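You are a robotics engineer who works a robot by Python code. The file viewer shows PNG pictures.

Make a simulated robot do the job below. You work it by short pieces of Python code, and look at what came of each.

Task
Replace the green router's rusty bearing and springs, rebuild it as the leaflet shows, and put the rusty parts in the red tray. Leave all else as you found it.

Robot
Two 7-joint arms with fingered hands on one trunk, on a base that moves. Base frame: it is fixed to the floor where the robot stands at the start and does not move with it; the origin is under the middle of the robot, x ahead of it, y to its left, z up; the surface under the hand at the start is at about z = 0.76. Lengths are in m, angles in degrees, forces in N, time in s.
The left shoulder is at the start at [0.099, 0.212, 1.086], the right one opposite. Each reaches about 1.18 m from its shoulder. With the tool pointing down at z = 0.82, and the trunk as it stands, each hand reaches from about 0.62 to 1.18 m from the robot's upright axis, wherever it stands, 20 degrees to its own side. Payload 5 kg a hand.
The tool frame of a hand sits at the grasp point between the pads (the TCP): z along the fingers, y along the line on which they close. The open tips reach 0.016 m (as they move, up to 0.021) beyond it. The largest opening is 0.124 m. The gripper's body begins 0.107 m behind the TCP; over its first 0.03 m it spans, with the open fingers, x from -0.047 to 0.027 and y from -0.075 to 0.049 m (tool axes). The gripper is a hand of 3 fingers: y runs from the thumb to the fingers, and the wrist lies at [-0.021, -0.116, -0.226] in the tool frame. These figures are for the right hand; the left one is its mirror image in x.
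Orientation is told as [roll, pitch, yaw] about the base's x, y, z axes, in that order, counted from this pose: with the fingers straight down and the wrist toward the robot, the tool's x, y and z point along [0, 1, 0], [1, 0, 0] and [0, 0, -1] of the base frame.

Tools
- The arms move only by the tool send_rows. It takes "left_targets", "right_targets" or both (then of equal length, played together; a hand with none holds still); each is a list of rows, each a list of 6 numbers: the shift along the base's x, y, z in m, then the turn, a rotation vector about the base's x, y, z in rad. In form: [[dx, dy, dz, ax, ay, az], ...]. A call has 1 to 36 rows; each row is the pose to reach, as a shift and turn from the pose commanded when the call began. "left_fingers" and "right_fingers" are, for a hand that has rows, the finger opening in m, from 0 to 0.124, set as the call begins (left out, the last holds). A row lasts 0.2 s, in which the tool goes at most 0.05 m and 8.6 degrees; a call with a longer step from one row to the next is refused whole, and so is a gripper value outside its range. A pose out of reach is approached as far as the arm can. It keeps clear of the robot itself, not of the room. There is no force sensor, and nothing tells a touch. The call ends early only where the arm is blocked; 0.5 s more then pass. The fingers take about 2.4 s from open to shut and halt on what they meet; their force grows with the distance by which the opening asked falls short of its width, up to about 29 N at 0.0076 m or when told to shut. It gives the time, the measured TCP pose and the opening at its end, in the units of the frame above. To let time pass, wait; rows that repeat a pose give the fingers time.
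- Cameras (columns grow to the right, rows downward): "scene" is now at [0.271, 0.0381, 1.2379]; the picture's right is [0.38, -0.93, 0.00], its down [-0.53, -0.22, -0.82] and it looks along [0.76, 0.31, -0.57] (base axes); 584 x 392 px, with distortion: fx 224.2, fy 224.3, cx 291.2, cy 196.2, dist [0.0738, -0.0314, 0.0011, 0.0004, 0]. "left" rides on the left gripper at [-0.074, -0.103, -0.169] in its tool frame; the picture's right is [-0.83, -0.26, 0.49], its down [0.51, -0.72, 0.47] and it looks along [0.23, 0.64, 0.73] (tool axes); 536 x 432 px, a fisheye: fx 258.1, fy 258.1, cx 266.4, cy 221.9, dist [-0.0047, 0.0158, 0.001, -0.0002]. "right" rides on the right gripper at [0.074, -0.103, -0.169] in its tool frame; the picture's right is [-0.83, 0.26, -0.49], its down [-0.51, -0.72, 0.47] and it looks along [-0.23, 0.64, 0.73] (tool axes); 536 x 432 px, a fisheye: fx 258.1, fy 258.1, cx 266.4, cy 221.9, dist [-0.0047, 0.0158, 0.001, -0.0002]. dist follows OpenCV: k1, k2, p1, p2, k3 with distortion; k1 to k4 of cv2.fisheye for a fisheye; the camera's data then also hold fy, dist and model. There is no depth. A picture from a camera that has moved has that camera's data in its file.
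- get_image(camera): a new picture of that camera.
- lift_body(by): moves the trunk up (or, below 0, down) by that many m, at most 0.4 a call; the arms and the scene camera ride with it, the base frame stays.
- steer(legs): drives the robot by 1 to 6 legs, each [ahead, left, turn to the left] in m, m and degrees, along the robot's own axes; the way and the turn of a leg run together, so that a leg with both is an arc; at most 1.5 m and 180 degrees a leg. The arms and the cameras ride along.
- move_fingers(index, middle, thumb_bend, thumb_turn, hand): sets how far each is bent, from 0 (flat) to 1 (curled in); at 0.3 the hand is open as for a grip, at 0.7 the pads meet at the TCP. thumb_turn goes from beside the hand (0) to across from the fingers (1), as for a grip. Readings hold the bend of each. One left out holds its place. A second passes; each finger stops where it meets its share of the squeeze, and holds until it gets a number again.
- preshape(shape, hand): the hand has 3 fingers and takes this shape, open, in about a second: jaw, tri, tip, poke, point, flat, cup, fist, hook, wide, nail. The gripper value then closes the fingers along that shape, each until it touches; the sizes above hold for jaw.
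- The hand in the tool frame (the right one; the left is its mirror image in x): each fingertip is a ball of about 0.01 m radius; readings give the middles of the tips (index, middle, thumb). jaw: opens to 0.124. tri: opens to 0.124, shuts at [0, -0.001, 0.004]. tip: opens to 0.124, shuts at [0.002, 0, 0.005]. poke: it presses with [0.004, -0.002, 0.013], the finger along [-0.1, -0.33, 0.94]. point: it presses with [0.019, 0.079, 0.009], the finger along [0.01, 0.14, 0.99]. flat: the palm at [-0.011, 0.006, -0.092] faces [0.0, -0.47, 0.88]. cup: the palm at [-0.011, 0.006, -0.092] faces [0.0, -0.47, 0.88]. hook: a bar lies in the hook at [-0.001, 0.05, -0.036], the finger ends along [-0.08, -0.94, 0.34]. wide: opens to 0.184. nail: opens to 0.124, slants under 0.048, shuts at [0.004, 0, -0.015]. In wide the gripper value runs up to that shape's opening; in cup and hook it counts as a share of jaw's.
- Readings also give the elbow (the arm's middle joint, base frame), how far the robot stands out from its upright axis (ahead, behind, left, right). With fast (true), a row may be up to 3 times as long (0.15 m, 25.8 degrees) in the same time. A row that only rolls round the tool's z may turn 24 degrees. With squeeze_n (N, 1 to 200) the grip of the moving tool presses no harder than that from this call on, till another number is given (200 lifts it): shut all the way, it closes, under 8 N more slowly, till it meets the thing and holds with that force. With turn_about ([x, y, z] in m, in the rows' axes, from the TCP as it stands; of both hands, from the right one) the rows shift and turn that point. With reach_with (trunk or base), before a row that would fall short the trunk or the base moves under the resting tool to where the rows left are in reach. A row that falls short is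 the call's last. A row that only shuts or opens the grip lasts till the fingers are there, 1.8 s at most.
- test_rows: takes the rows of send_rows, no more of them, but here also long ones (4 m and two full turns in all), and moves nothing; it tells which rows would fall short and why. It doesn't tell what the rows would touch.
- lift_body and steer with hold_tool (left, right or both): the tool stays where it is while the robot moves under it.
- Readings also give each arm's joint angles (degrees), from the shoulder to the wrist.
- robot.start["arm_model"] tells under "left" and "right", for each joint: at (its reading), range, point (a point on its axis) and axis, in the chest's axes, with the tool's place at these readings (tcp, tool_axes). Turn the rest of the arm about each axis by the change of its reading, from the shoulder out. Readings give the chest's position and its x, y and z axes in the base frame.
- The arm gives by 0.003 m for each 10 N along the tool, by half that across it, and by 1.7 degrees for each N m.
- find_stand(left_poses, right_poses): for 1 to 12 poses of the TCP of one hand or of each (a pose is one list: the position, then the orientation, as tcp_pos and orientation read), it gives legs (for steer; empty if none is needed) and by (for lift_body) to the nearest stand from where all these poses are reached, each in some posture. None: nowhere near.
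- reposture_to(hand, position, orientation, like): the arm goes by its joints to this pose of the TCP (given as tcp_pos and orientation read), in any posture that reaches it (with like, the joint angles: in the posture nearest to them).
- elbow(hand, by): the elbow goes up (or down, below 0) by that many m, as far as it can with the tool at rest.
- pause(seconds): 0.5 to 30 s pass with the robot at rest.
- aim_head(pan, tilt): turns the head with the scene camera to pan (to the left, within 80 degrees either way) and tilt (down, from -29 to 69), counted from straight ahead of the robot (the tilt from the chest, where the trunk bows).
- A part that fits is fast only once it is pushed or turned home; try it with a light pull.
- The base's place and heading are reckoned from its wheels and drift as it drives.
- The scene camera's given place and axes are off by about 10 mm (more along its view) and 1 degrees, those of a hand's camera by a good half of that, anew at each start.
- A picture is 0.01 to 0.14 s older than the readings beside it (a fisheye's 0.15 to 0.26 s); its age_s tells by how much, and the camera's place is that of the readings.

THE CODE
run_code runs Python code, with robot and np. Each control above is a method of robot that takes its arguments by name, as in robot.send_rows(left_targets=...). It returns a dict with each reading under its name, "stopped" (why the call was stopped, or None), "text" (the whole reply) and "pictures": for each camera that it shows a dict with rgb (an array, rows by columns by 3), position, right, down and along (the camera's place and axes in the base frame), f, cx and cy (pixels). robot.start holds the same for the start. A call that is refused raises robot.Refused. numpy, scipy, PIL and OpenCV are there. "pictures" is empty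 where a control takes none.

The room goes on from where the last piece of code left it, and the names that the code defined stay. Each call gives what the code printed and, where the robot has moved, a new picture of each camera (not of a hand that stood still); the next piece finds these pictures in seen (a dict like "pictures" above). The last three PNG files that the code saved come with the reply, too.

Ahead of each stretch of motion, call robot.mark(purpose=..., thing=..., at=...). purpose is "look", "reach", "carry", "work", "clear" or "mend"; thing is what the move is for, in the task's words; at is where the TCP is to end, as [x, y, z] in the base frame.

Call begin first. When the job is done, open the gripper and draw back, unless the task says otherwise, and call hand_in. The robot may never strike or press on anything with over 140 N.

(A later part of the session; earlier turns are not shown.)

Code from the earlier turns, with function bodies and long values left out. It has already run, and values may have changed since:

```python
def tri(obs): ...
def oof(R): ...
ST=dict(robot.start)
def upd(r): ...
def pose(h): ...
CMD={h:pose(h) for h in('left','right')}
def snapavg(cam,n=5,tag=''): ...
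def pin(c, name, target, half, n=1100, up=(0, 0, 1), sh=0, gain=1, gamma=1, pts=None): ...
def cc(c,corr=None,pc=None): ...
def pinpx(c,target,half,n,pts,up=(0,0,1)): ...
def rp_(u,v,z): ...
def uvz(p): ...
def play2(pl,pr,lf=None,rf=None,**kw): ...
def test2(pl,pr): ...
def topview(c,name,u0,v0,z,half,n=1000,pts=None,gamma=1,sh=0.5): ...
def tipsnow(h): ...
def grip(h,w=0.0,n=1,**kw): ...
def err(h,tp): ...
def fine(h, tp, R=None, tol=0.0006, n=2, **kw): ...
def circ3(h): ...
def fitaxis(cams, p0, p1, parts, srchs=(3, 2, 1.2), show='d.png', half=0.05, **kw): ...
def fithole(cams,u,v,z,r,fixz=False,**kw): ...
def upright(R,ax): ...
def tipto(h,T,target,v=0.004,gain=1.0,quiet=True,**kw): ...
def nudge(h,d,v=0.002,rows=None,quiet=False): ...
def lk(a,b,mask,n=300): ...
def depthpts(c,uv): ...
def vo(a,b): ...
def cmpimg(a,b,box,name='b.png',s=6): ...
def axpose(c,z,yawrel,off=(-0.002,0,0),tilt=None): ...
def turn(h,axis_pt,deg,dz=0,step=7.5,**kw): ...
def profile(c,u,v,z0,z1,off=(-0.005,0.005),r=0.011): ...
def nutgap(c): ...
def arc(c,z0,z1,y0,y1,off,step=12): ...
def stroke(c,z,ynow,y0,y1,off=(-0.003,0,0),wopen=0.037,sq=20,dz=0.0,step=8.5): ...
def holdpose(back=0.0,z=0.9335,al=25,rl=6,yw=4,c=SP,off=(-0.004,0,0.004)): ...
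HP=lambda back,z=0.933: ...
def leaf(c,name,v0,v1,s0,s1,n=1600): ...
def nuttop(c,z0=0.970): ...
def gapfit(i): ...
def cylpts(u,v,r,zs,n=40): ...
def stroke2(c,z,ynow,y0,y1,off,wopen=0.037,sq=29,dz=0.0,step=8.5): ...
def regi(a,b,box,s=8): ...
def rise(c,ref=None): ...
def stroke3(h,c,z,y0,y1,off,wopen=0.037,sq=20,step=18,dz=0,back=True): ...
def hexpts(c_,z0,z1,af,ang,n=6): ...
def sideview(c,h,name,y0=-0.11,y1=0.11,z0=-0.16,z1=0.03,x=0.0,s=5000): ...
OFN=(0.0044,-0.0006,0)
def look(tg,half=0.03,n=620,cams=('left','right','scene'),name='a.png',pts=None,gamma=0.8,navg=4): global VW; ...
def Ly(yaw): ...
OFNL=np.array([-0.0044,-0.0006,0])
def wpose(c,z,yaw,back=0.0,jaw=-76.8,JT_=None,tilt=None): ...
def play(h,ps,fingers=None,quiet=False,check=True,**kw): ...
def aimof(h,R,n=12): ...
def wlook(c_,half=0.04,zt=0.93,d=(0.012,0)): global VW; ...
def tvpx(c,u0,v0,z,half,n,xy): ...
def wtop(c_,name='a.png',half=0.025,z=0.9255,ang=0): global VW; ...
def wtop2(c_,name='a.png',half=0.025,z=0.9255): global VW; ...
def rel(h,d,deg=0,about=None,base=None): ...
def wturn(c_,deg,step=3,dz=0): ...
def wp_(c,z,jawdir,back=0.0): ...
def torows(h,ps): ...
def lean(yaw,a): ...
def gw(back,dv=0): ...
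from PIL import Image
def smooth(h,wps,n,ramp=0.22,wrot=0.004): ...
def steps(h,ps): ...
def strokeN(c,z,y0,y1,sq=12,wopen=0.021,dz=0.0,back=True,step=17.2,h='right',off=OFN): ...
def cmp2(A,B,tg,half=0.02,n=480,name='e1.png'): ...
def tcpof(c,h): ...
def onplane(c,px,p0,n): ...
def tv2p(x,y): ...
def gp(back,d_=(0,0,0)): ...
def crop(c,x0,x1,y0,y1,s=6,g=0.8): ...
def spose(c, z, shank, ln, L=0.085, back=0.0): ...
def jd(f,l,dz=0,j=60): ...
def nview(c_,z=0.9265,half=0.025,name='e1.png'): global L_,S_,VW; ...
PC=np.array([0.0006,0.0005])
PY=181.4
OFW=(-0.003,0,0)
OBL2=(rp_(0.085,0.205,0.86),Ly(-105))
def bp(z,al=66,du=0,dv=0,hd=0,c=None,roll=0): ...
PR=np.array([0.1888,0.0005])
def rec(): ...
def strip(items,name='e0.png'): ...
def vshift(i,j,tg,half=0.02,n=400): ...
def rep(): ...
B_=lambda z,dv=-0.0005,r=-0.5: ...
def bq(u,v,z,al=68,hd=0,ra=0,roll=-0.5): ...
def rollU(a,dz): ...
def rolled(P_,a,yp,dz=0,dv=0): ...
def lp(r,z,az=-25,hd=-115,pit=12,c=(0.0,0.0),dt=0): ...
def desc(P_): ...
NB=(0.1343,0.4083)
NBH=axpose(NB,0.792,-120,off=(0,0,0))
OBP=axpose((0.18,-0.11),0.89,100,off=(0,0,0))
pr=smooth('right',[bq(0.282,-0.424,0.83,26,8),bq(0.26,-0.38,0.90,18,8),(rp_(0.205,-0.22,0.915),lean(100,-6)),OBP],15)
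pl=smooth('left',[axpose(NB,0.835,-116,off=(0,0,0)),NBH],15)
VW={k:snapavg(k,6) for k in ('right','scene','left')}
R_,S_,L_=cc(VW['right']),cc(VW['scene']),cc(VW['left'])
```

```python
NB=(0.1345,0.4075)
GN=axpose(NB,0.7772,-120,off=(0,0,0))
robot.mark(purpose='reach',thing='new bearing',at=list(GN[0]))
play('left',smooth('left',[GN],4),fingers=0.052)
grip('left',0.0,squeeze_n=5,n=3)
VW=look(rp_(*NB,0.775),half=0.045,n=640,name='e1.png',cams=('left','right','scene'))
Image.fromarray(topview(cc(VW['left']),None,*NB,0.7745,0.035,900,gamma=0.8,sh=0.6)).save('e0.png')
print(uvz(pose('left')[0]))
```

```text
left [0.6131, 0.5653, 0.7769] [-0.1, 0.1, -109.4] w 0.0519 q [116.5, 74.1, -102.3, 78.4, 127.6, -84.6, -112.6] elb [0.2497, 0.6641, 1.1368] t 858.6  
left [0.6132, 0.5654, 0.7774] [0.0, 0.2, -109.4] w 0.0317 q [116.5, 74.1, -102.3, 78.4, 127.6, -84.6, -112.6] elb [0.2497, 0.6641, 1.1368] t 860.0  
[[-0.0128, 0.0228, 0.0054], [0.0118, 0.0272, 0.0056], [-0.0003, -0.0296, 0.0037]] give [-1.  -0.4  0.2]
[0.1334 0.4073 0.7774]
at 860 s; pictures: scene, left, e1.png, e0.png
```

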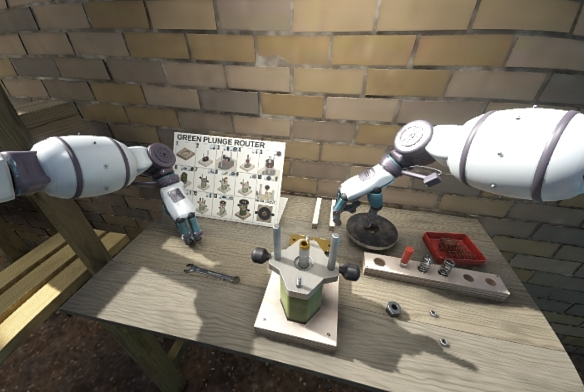

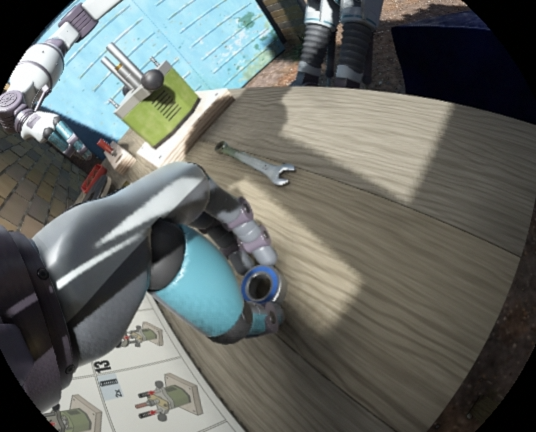

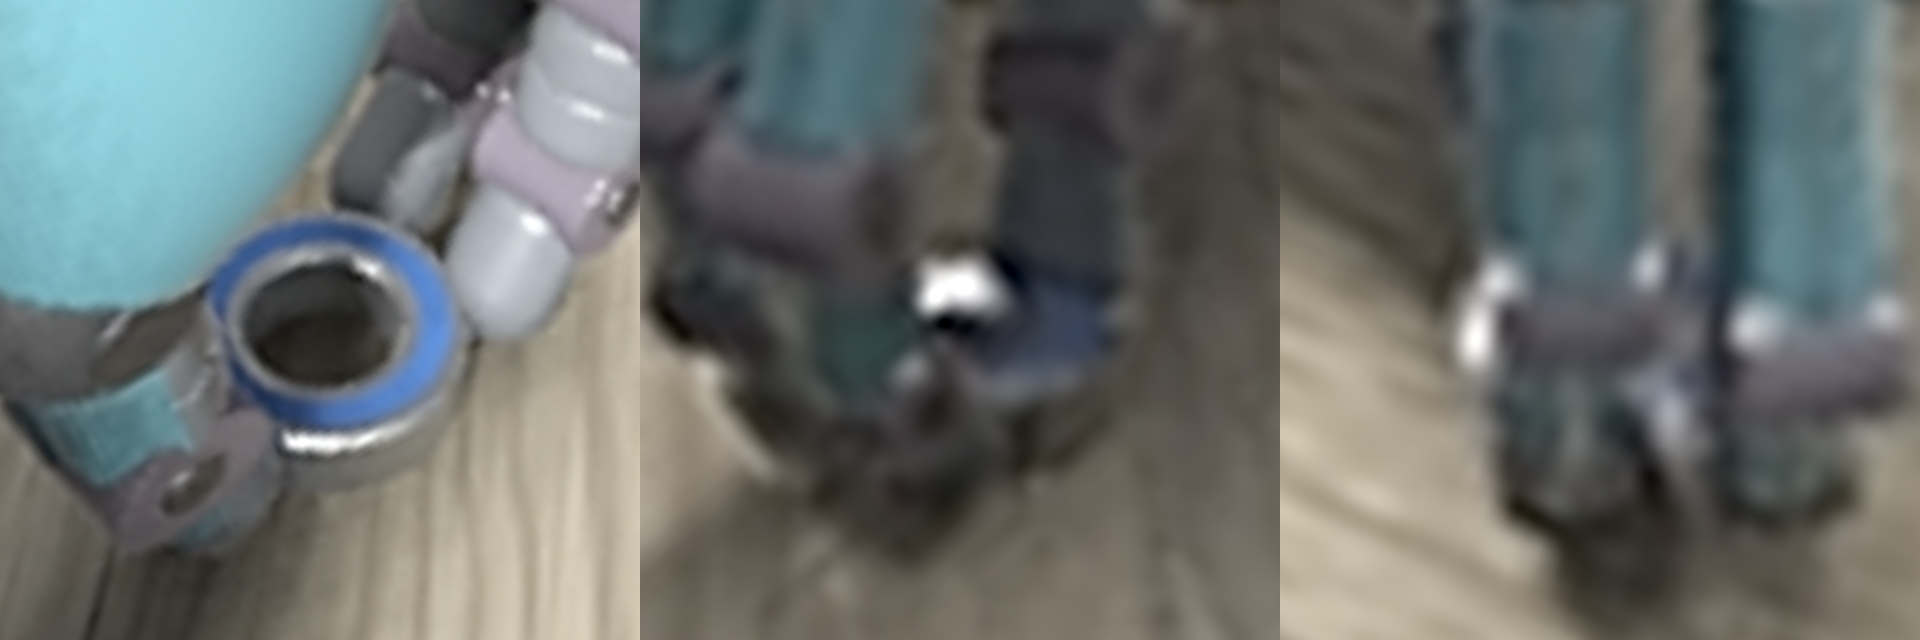

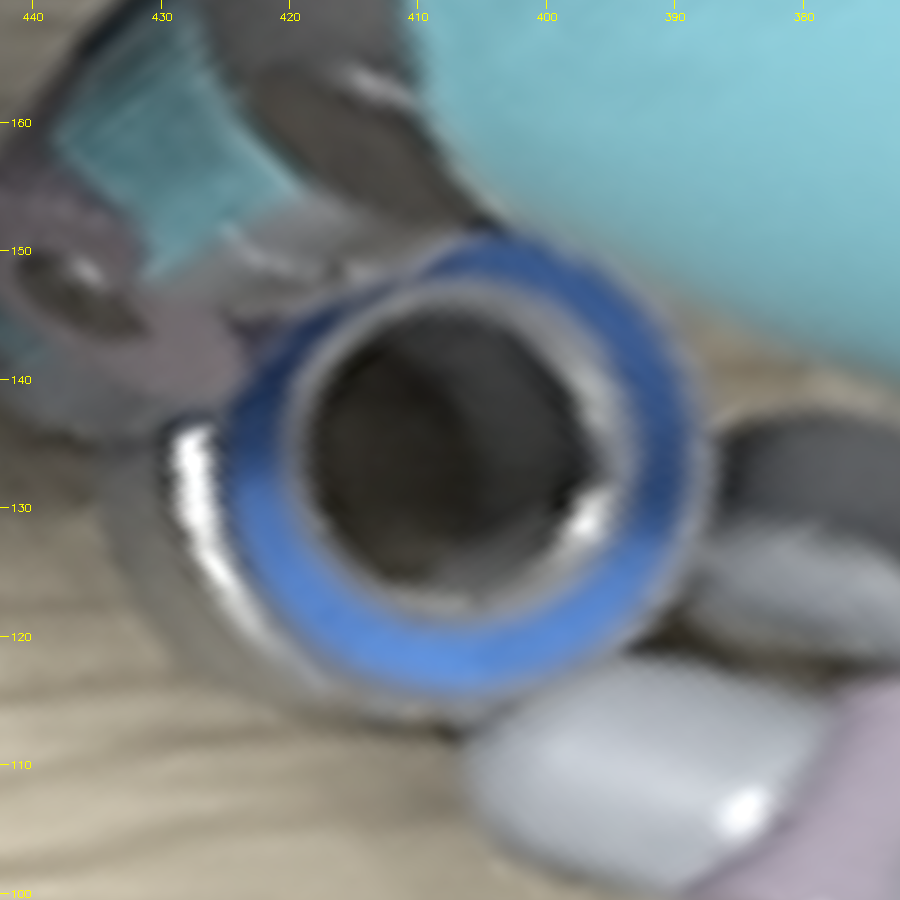

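```python
CT=(0.0003,0.0018)
HB=axpose(CT,0.9885,-150,off=(0,0,0))
robot.mark(purpose='carry',thing='new bearing',at=list(HB[0]))
ps=smooth('left',[axpose((0.134,0.405),0.81,-120,(0,0,0)),axpose((0.11,0.29),0.95,-130,(0,0,0)),axpose((0.06,0.13),1.035,-143,(0,0,0)),axpose((0.008,0.012),1.032,-150,(0,0,0)),axpose(CT,1.005,-150,(0,0,0)),HB],19,ramp=0.18)
print(steps('left',ps))
play('left',ps); print(ST['left_fingertips'])
VW={k:snapavg(k,2) for k in ('right','scene','left')}
R_,S_,L_=cc(VW['right']),cc(VW['scene']),cc(VW['left'])
Image.fromarray(np.hstack([pin(c,None,rp_(*CT,0.970),0.04,640,sh=0.6,gamma=0.8) for c in (L_,R_,S_)])).save('e0.png')
print(uvz(pose('left')[0]),uvz(L_['position']),uvz(R_['position']),uvz(S_['position']))
```

```text
(np.float64(0.04), np.float64(2.5))
left [0.5563, 0.1424, 0.9884] [0.1, 0.1, -139.3] w 0.0317 q [122.4, 51.7, -84.0, 112.1, 128.5, -87.8, -77.6] elb [0.4102, 0.5659, 1.1657] t 864.2  
[[-0.0128, 0.0228, 0.0054], [0.0118, 0.0272, 0.0056], [-0.0015, -0.0291, 0.0043]]
[-0.0003  0.002   0.9884] [0.0467 0.1228 1.1649] [ 0.1297 -0.2126  1.0461] [-0.3268 -0.0385  1.3188]
at 864 s; pictures: scene, left, e0.png
```

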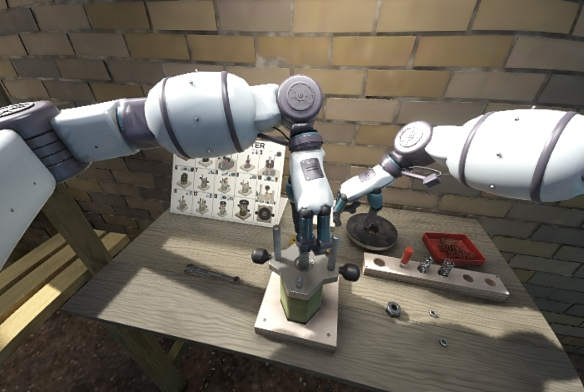

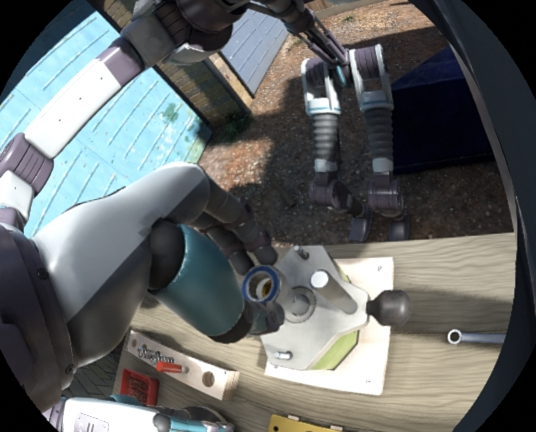

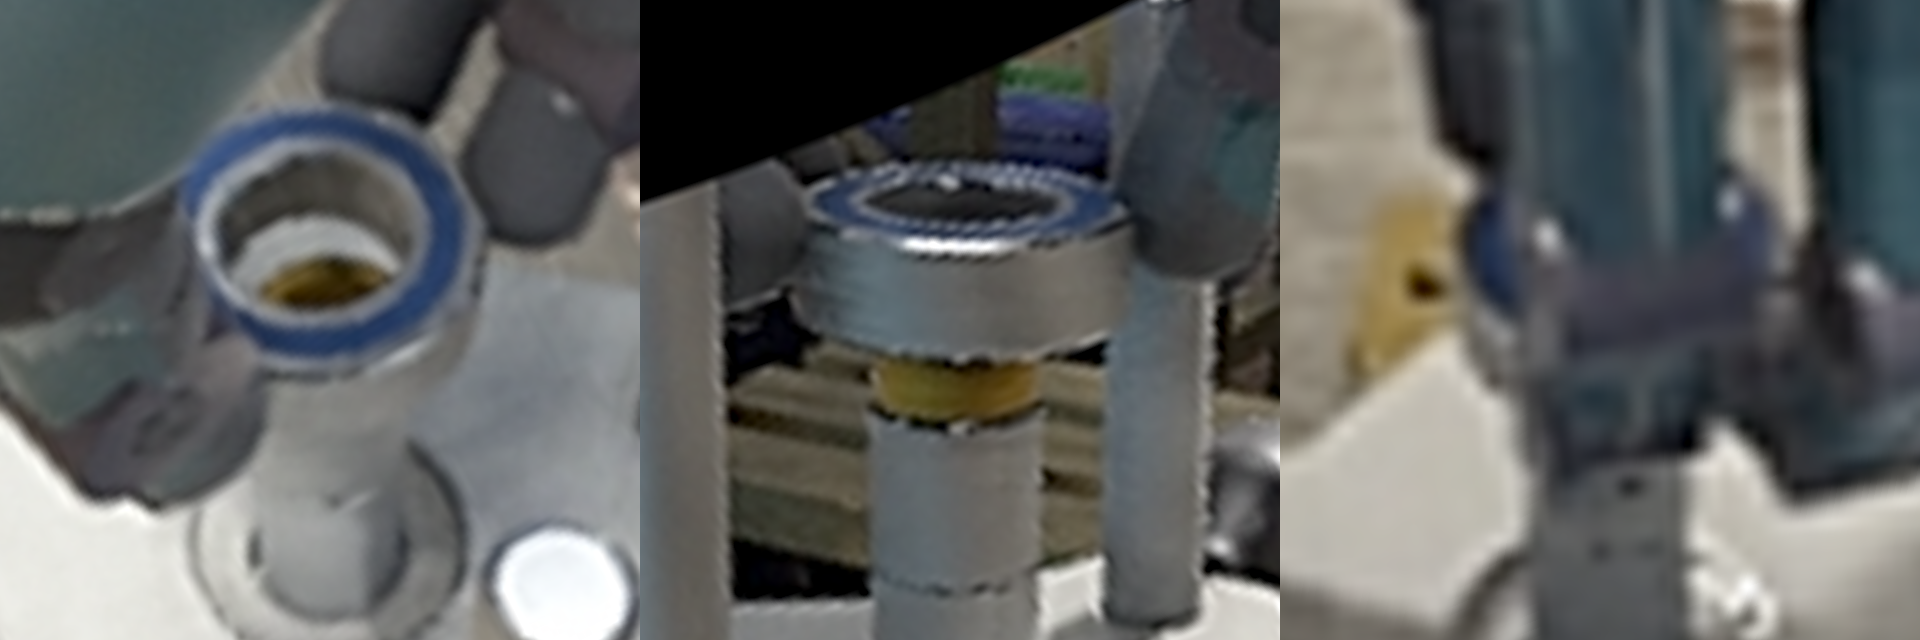

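```python
DN=axpose((-0.0012,0.0013),0.9238,-150,(0,0,0))
robot.mark(purpose='carry',thing='new bearing',at=list(DN[0]))
ps=[axpose((-0.001,0.0024),0.988,-150,(0,0,0))]+[axpose((-0.001,0.0024),z,-150,(0,0,0)) for z in (0.9855,0.981,0.974)]+[axpose((-0.0011,0.002),z,-150,(0,0,0)) for z in (0.963,0.951,0.939)]+[axpose((-0.0012,0.0013),z,-150,(0,0,0)) for z in (0.930,0.9255)]+[DN]
play('left',ps,check=False); print(ST['left_fingertips'])
VW=look(rp_(0,0.001,0.915),half=0.045,n=640,name='e0.png',navg=2)
```

```text
left [0.5543, 0.1414, 0.9244] [0.1, 0.1, -139.3] w 0.0337 q [118.0, 52.2, -86.2, 112.7, 124.0, -84.3, -80.2] elb [0.4068, 0.5688, 1.1373] t 866.7  
[[-0.0128, 0.0228, 0.0054], [0.0118, 0.0272, 0.0056], [0.0006, -0.0298, 0.0034]]
at 867 s; pictures: scene, left, e0.png
```

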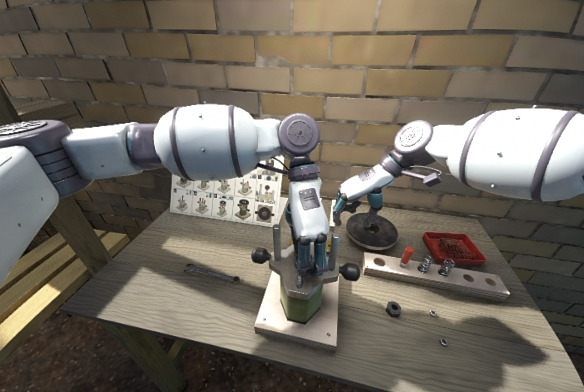

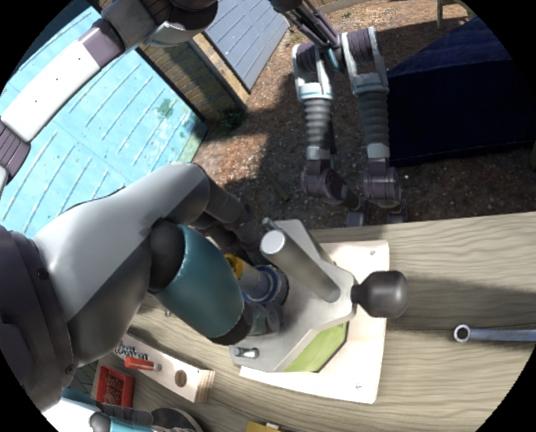

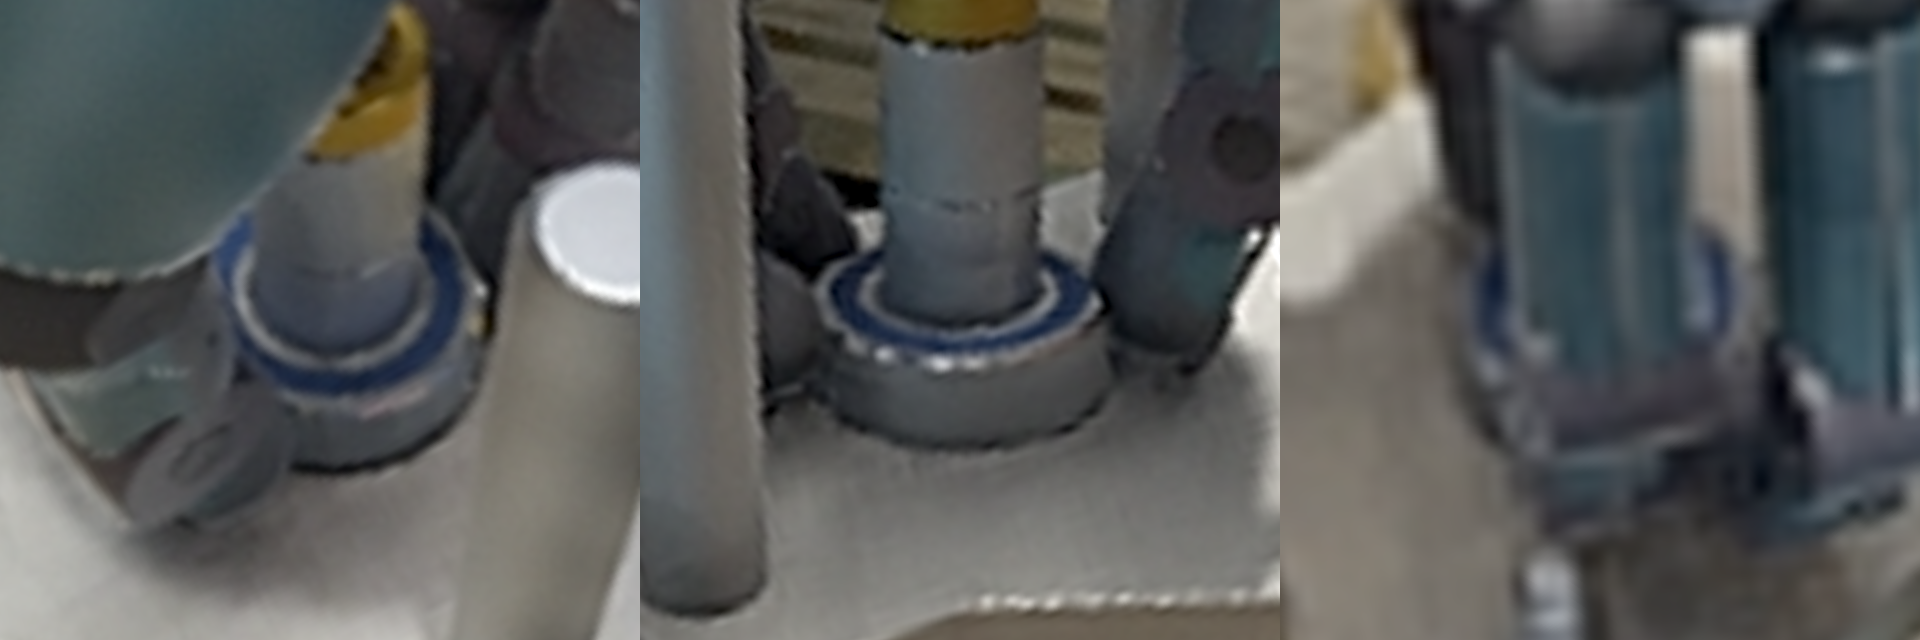

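```python
robot.mark(purpose='work',thing='new bearing',at=list(DN[0]))
grip('left',0.05)
VW=look(rp_(0,0.001,0.915),half=0.045,n=640,name='e0.png',navg=3)
```

```text
left [0.5544, 0.1412, 0.9246] [0.1, 0.1, -139.3] w 0.0481 q [118.0, 52.1, -86.2, 112.7, 124.0, -84.4, -80.2] elb [0.406, 0.5656, 1.1401] t 868.1  
[[-0.012, 0.0344, 0.0052], [0.0118, 0.0344, 0.0043], [0.0002, -0.0363, 0.0035]] give [-1.2 -0.4  0.8]
at 868 s; pictures: scene, left, e0.png
```

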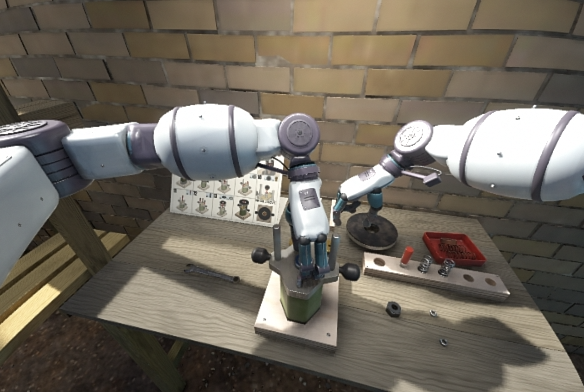

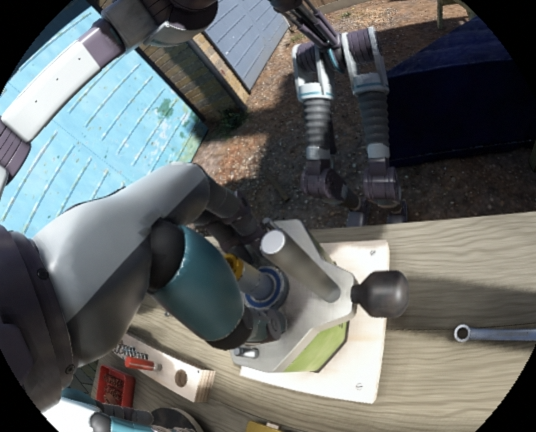

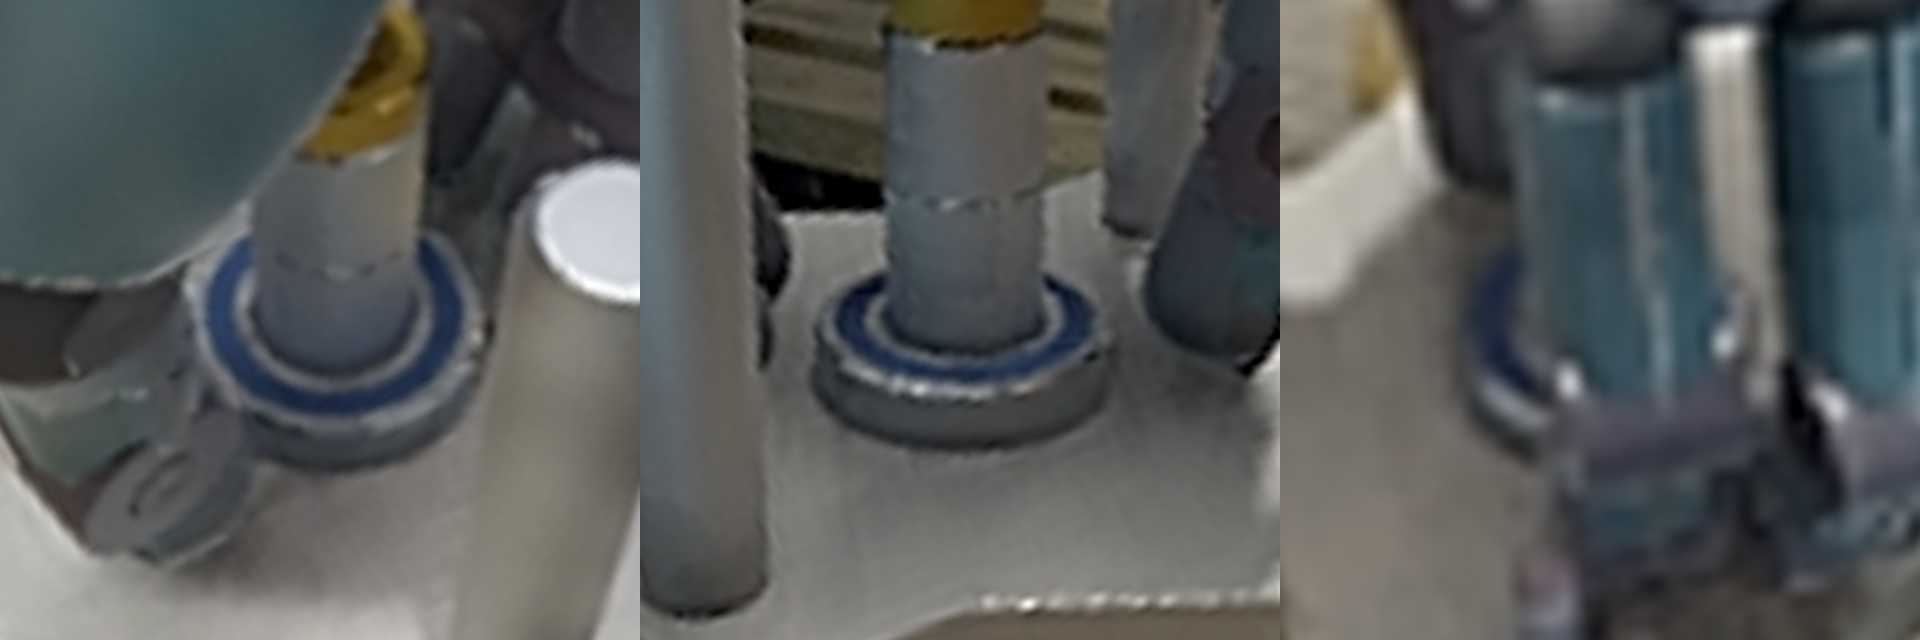

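```python
A_=lambda z: axpose((-0.0008,0.0008),z,-150,(0,0,0))
robot.mark(purpose='work',thing='new bearing',at=list(A_(0.9255)[0]))
play('left',smooth('left',[A_(0.9365)],3),quiet=True)
grip('left',0.024,quiet=True)
play('left',smooth('left',[A_(0.925)],4)); print(ST['left_fingertips'],((pose('left')[0]-CMD['left'][0])*1000).round(1))
VW=look(rp_(0,0.001,0.915),half=0.045,n=640,name='e0.png',navg=3)
```

```text
[[-0.0118, 0.0204, 0.0043], [0.0124, 0.0212, 0.0056], [-0.0002, -0.024, 0.0031]] give [-1.3 -0.2 -0.2]
left [0.5546, 0.1399, 0.9298] [0.3, -0.1, -139.2] w 0.025 q [118.6, 52.1, -86.3, 112.5, 124.7, -84.4, -80.3] elb [0.4052, 0.5674, 1.1446] t 871.7  
[[-0.0116, 0.0225, 0.0048], [0.0123, 0.0206, 0.0044], [-0.0002, -0.0236, 0.0029]] [-1.5 -1.2  4.8]
at 872 s; pictures: scene, left, e0.png
```

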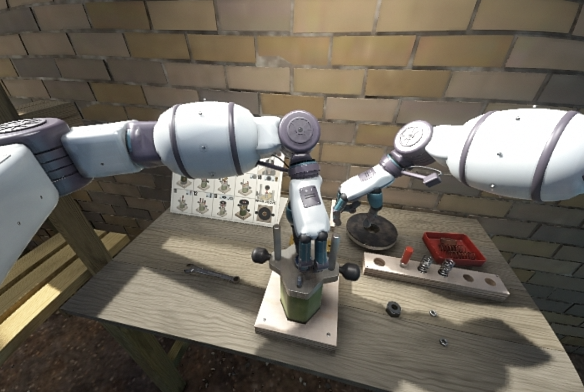

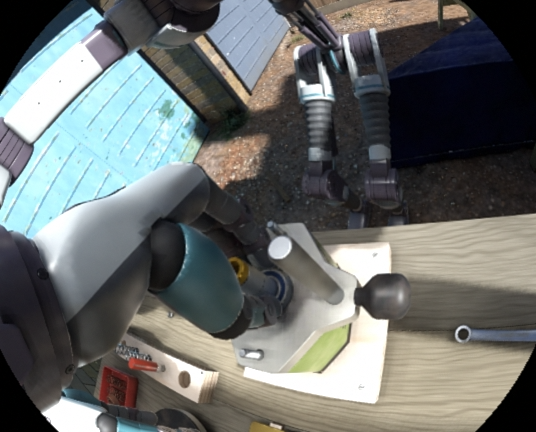

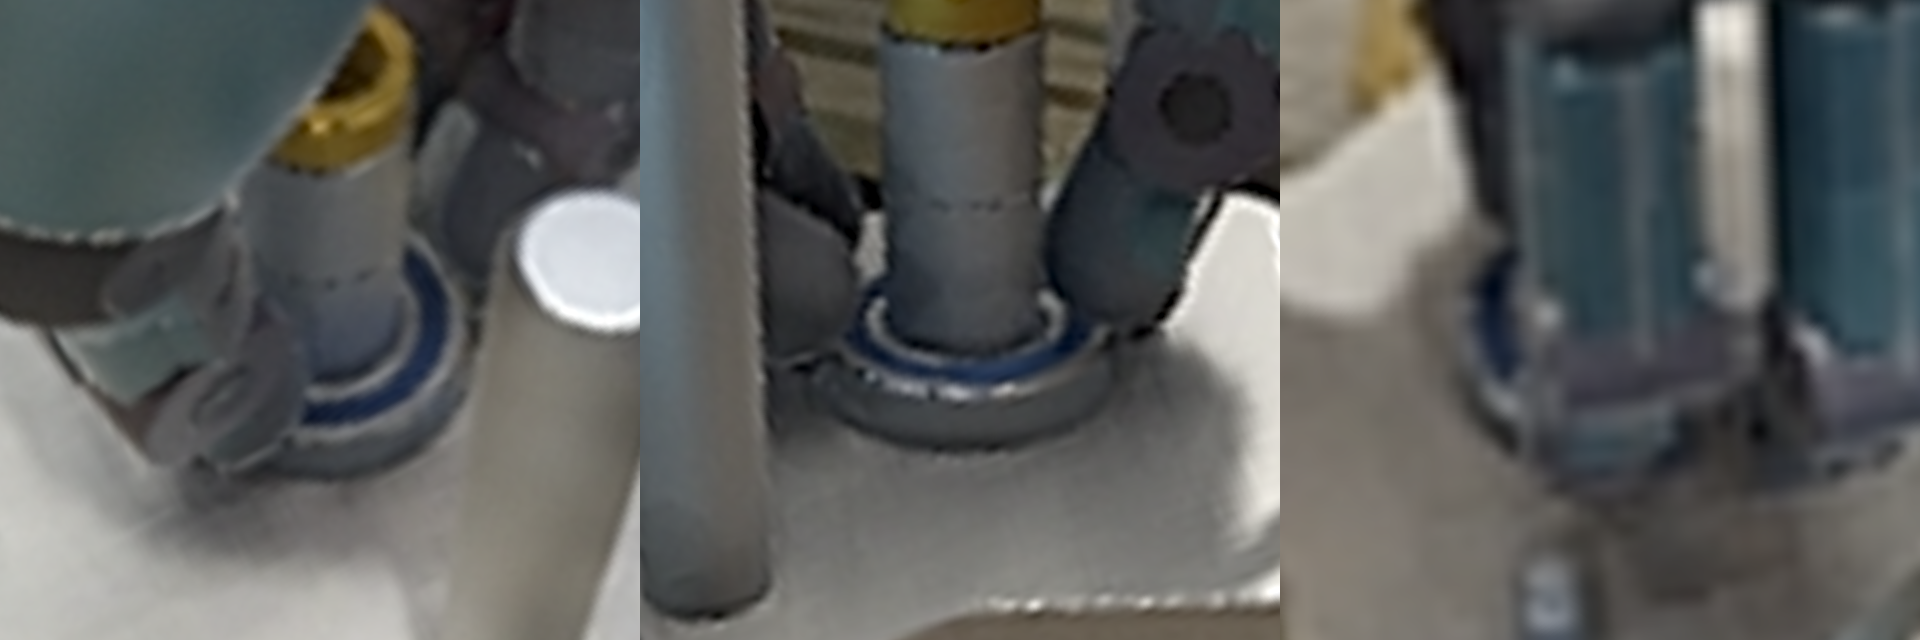

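```python
robot.mark(purpose='clear',thing='new bearing',at=list(OBL2[0]))
ps=smooth('left',[A_(0.96),A_(1.0),axpose((0.02,0.02),1.035,-146,(0,0,0)),axpose((0.075,0.14),1.01,-125,(0,0,0)),axpose((0.085,0.2),0.91,-108,(0,0,0)),OBL2],17,ramp=0.15)
print(steps('left',ps))
play('left',ps,fingers=0.04)
VW={k:snapavg(k,6) for k in ('right','scene','left')}
R_,S_,L_=cc(VW['right']),cc(VW['scene']),cc(VW['left'])
Image.fromarray(np.hstack([topview(c,None,*PR,0.777,0.085,950,gamma=0.9,sh=0.6) for c in (R_,S_)])).save('e0.png')
Image.fromarray(np.hstack([pin(c,None,rp_(0,0,0.92),0.075,640,sh=0.6) for c in (L_,R_,S_)])).save('e1.png')
```

```text
(np.float64(0.032), np.float64(4.4))
left [0.6022, 0.3574, 0.8595] [0.2, 0.0, -94.7] w 0.04 q [110.2, 75.3, -86.5, 106.0, 120.2, -68.9, -72.5] elb [0.2387, 0.6635, 1.1396] t 875.5
at 876 s; pictures: scene, left, e0.png, e1.png
```

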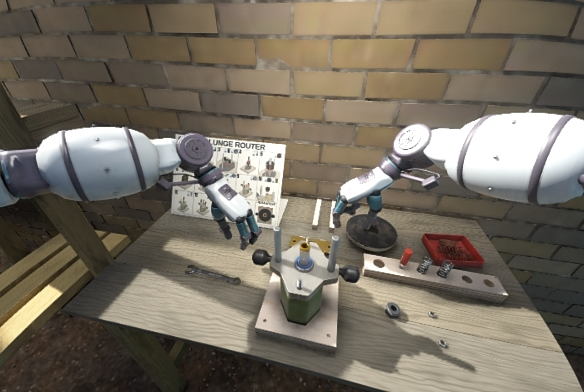

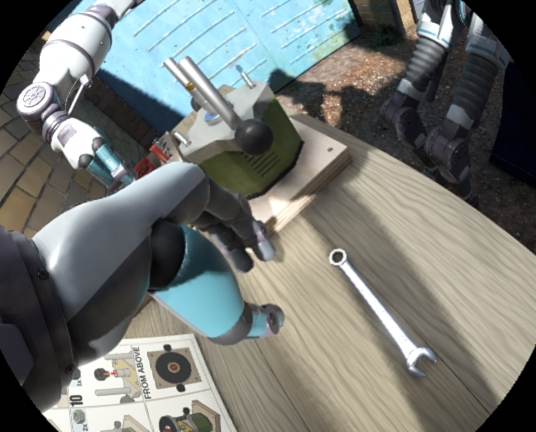

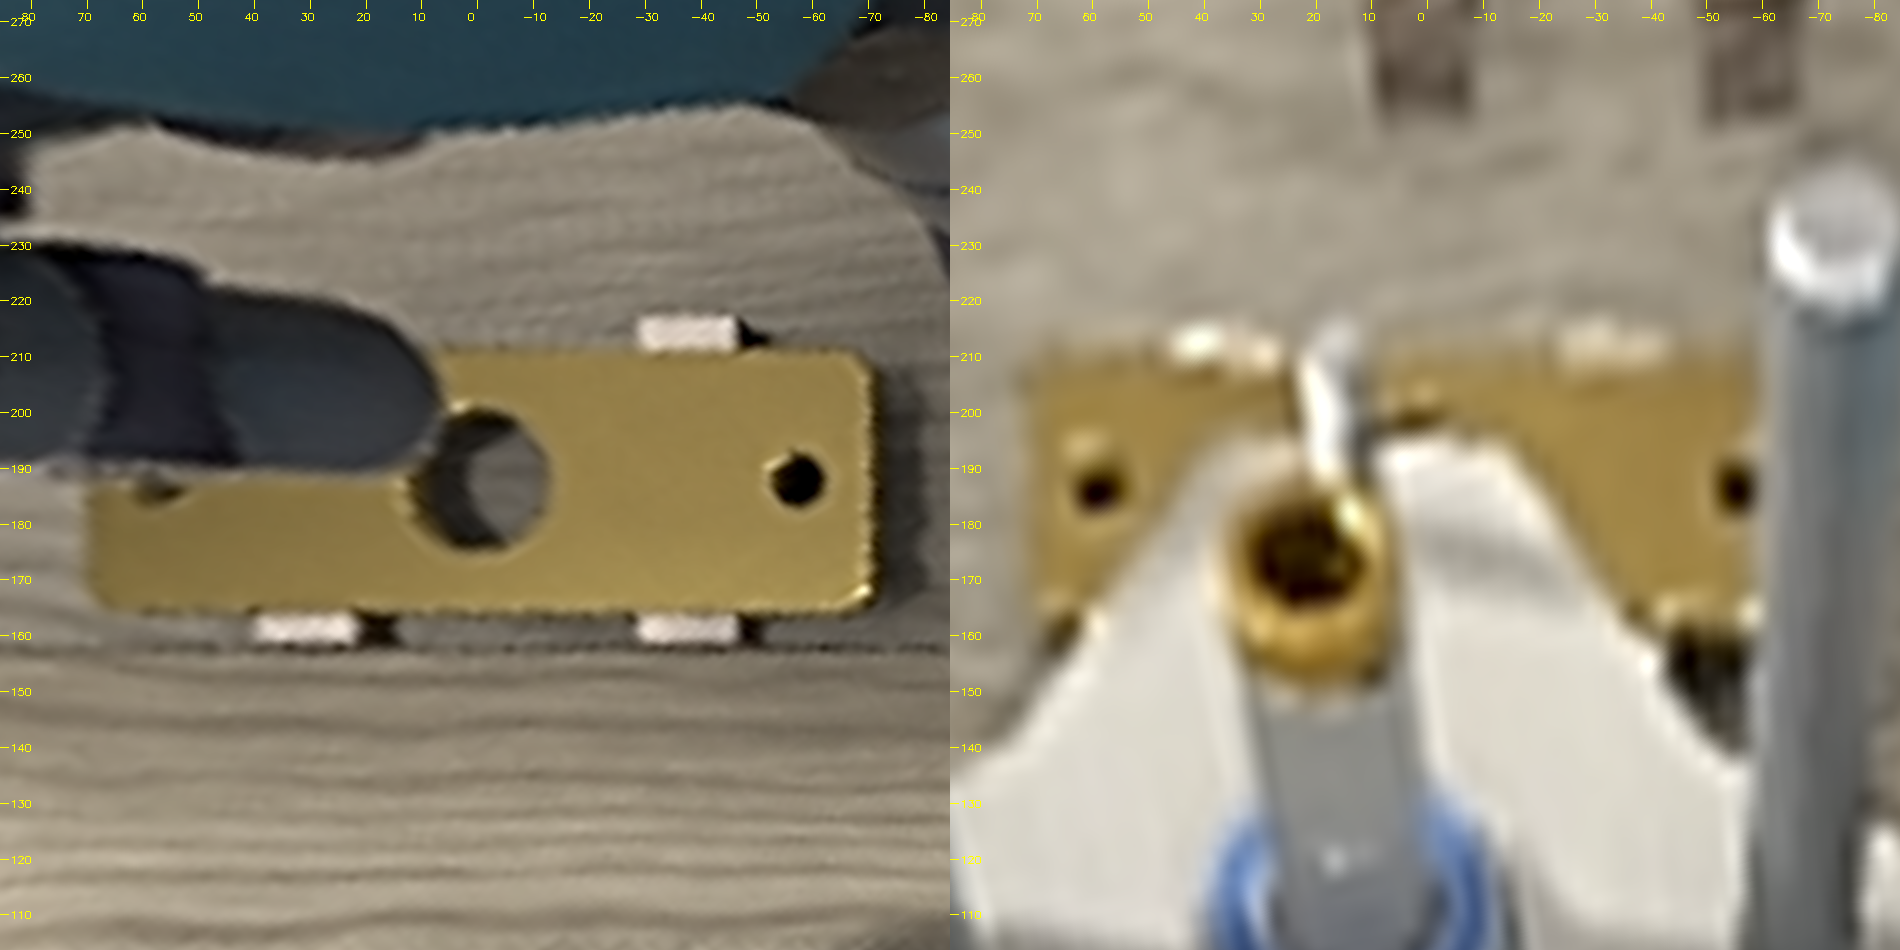

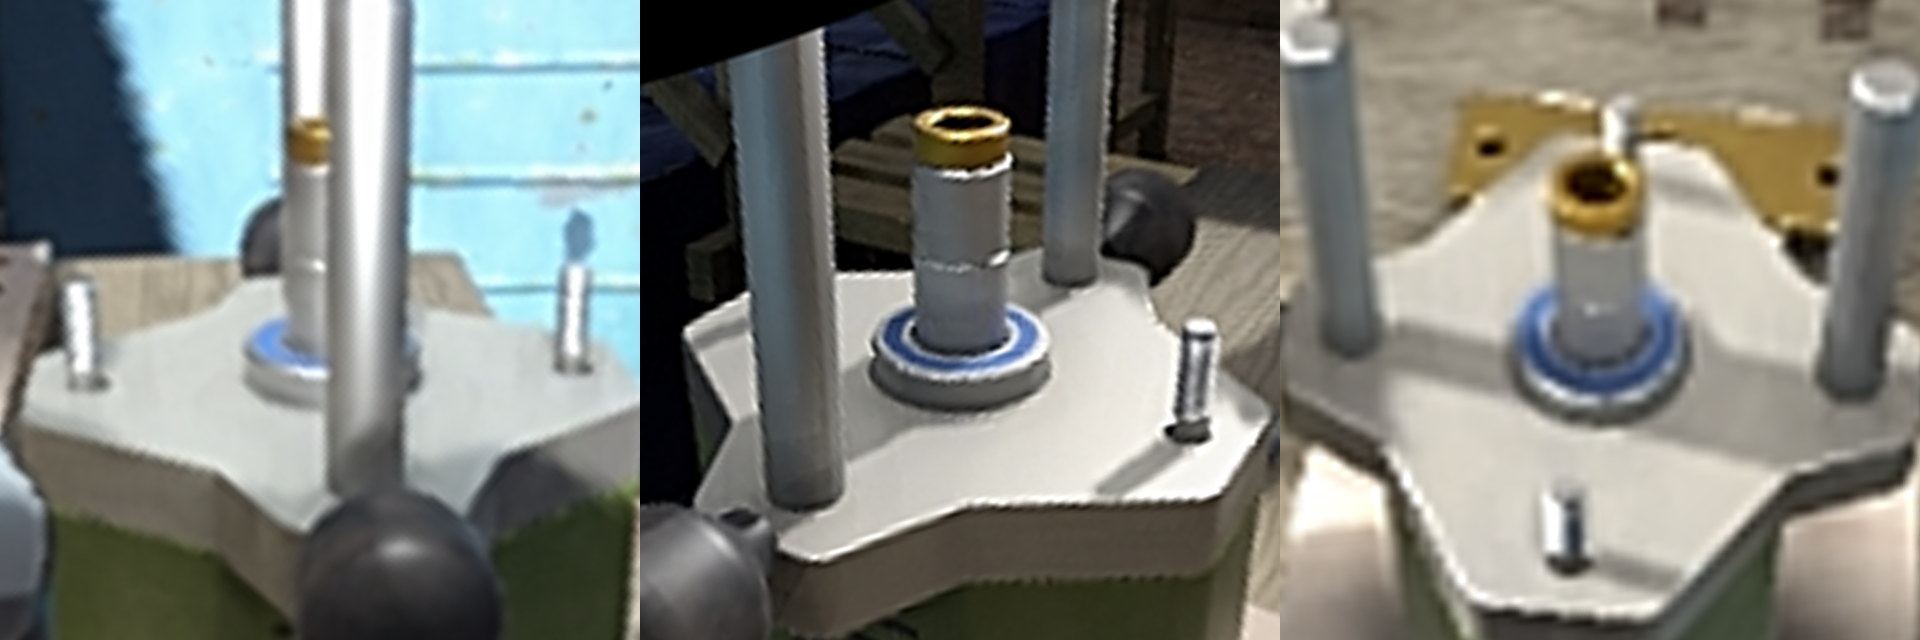

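```python
tg=rp_(0,0,0.92)
def T3(pl,pr,ps_):
    obs=[(c,pinpx(c,tg,0.075,640,[p])[0]) for c,p in ((L_,pl),(R_,pr),(S_,ps_)) if p is not None]
    P_,res=tri(obs); print(uvz(P_).round(4),res); return P_
T3((79,280),(1199-640,323),(1620-1280,103))
T3((573,266),None,(1563-1280,490))
T3((312,124),(964-640,122),(1595-1280,183))
ims=[]
for c0 in ((0.058,0.002),(-0.0576,0.0003)):
    ims.append(np.hstack([topview(c,None,*c0,0.931,0.015,500,gamma=1.2,sh=0.5) for c in (L_,R_,S_)]))
Image.fromarray(np.vstack(ims)).save('e0.png')
```

```text
[0.0566 0.0019 0.9331] [[-1.4, 0.3], [-0.6, -0.2], [-0.2, 0.5]]
[-0.0588  0.0014  0.9324] [[-0.7, 0.1], [-0.2, 0.4]]
[0.0009 0.001  0.967 ] [[0.4, -0.6], [-0.0, 0.8], [0.1, -0.3]]
at 876 s; pictures: e0.png
```

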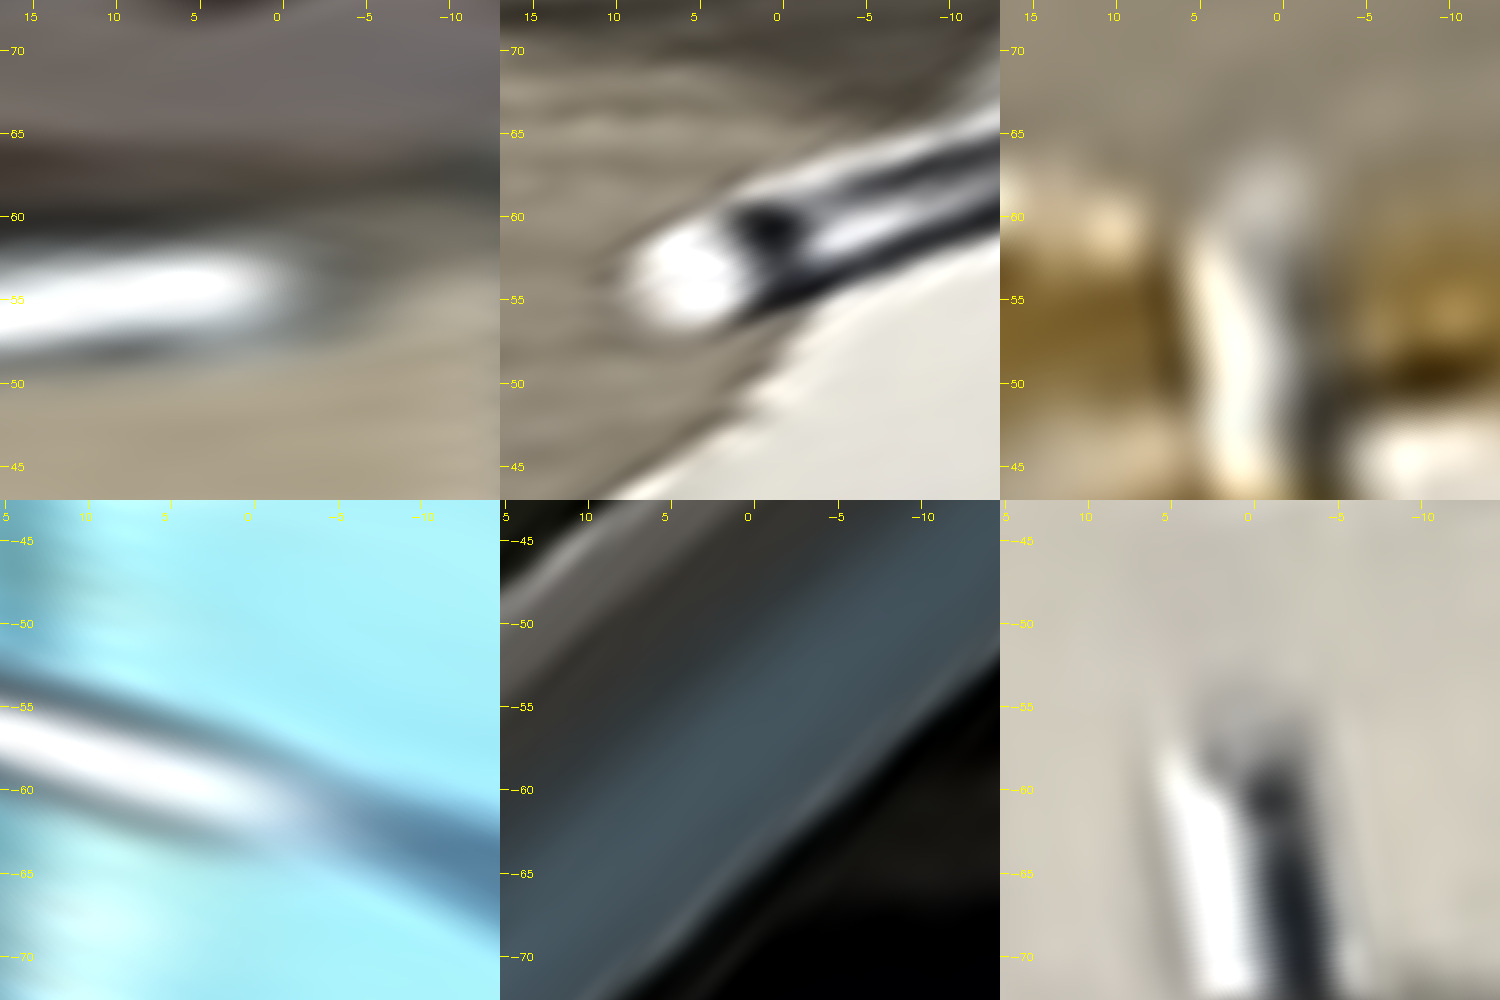

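```python
PR=np.array([0.1882,-0.0001])
PG=axpose(PR,0.7725,90.1,OFW)
robot.mark(purpose='reach',thing='plate',at=list(PG[0]))
r=upd(robot.preshape(shape='wide',hand='right'))
ps=smooth('right',[axpose((0.186,-0.03),0.865,93,OFW),axpose(PR,0.815,90.1,OFW),PG],11)
print(steps('right',ps)); play('right',ps,fingers=0.156); print(ST['right_fingertips'])
VW=look(rp_(*PR,0.775),half=0.11,n=640,name='e1.png')
Image.fromarray(topview(cc(VW['right']),None,*PR,0.777,0.11,1100,gamma=0.7,sh=0.6)).save('e0.png')
```

```text
(np.float64(0.023), np.float64(1.7))
right [0.738, 0.1744, 0.7734] [-0.1, 0.1, 101.1] w 0.1563 q [122.4, 12.4, -113.1, 76.1, 130.1, -42.6, -58.8] elb [0.5592, -0.283, 1.1622] t 879.1  
[[0.0078, 0.0867, -0.0061], [-0.0146, 0.0866, -0.0052], [0.0005, -0.0891, -0.0084]]
at 879 s; pictures: scene, right, e1.png, e0.png
```

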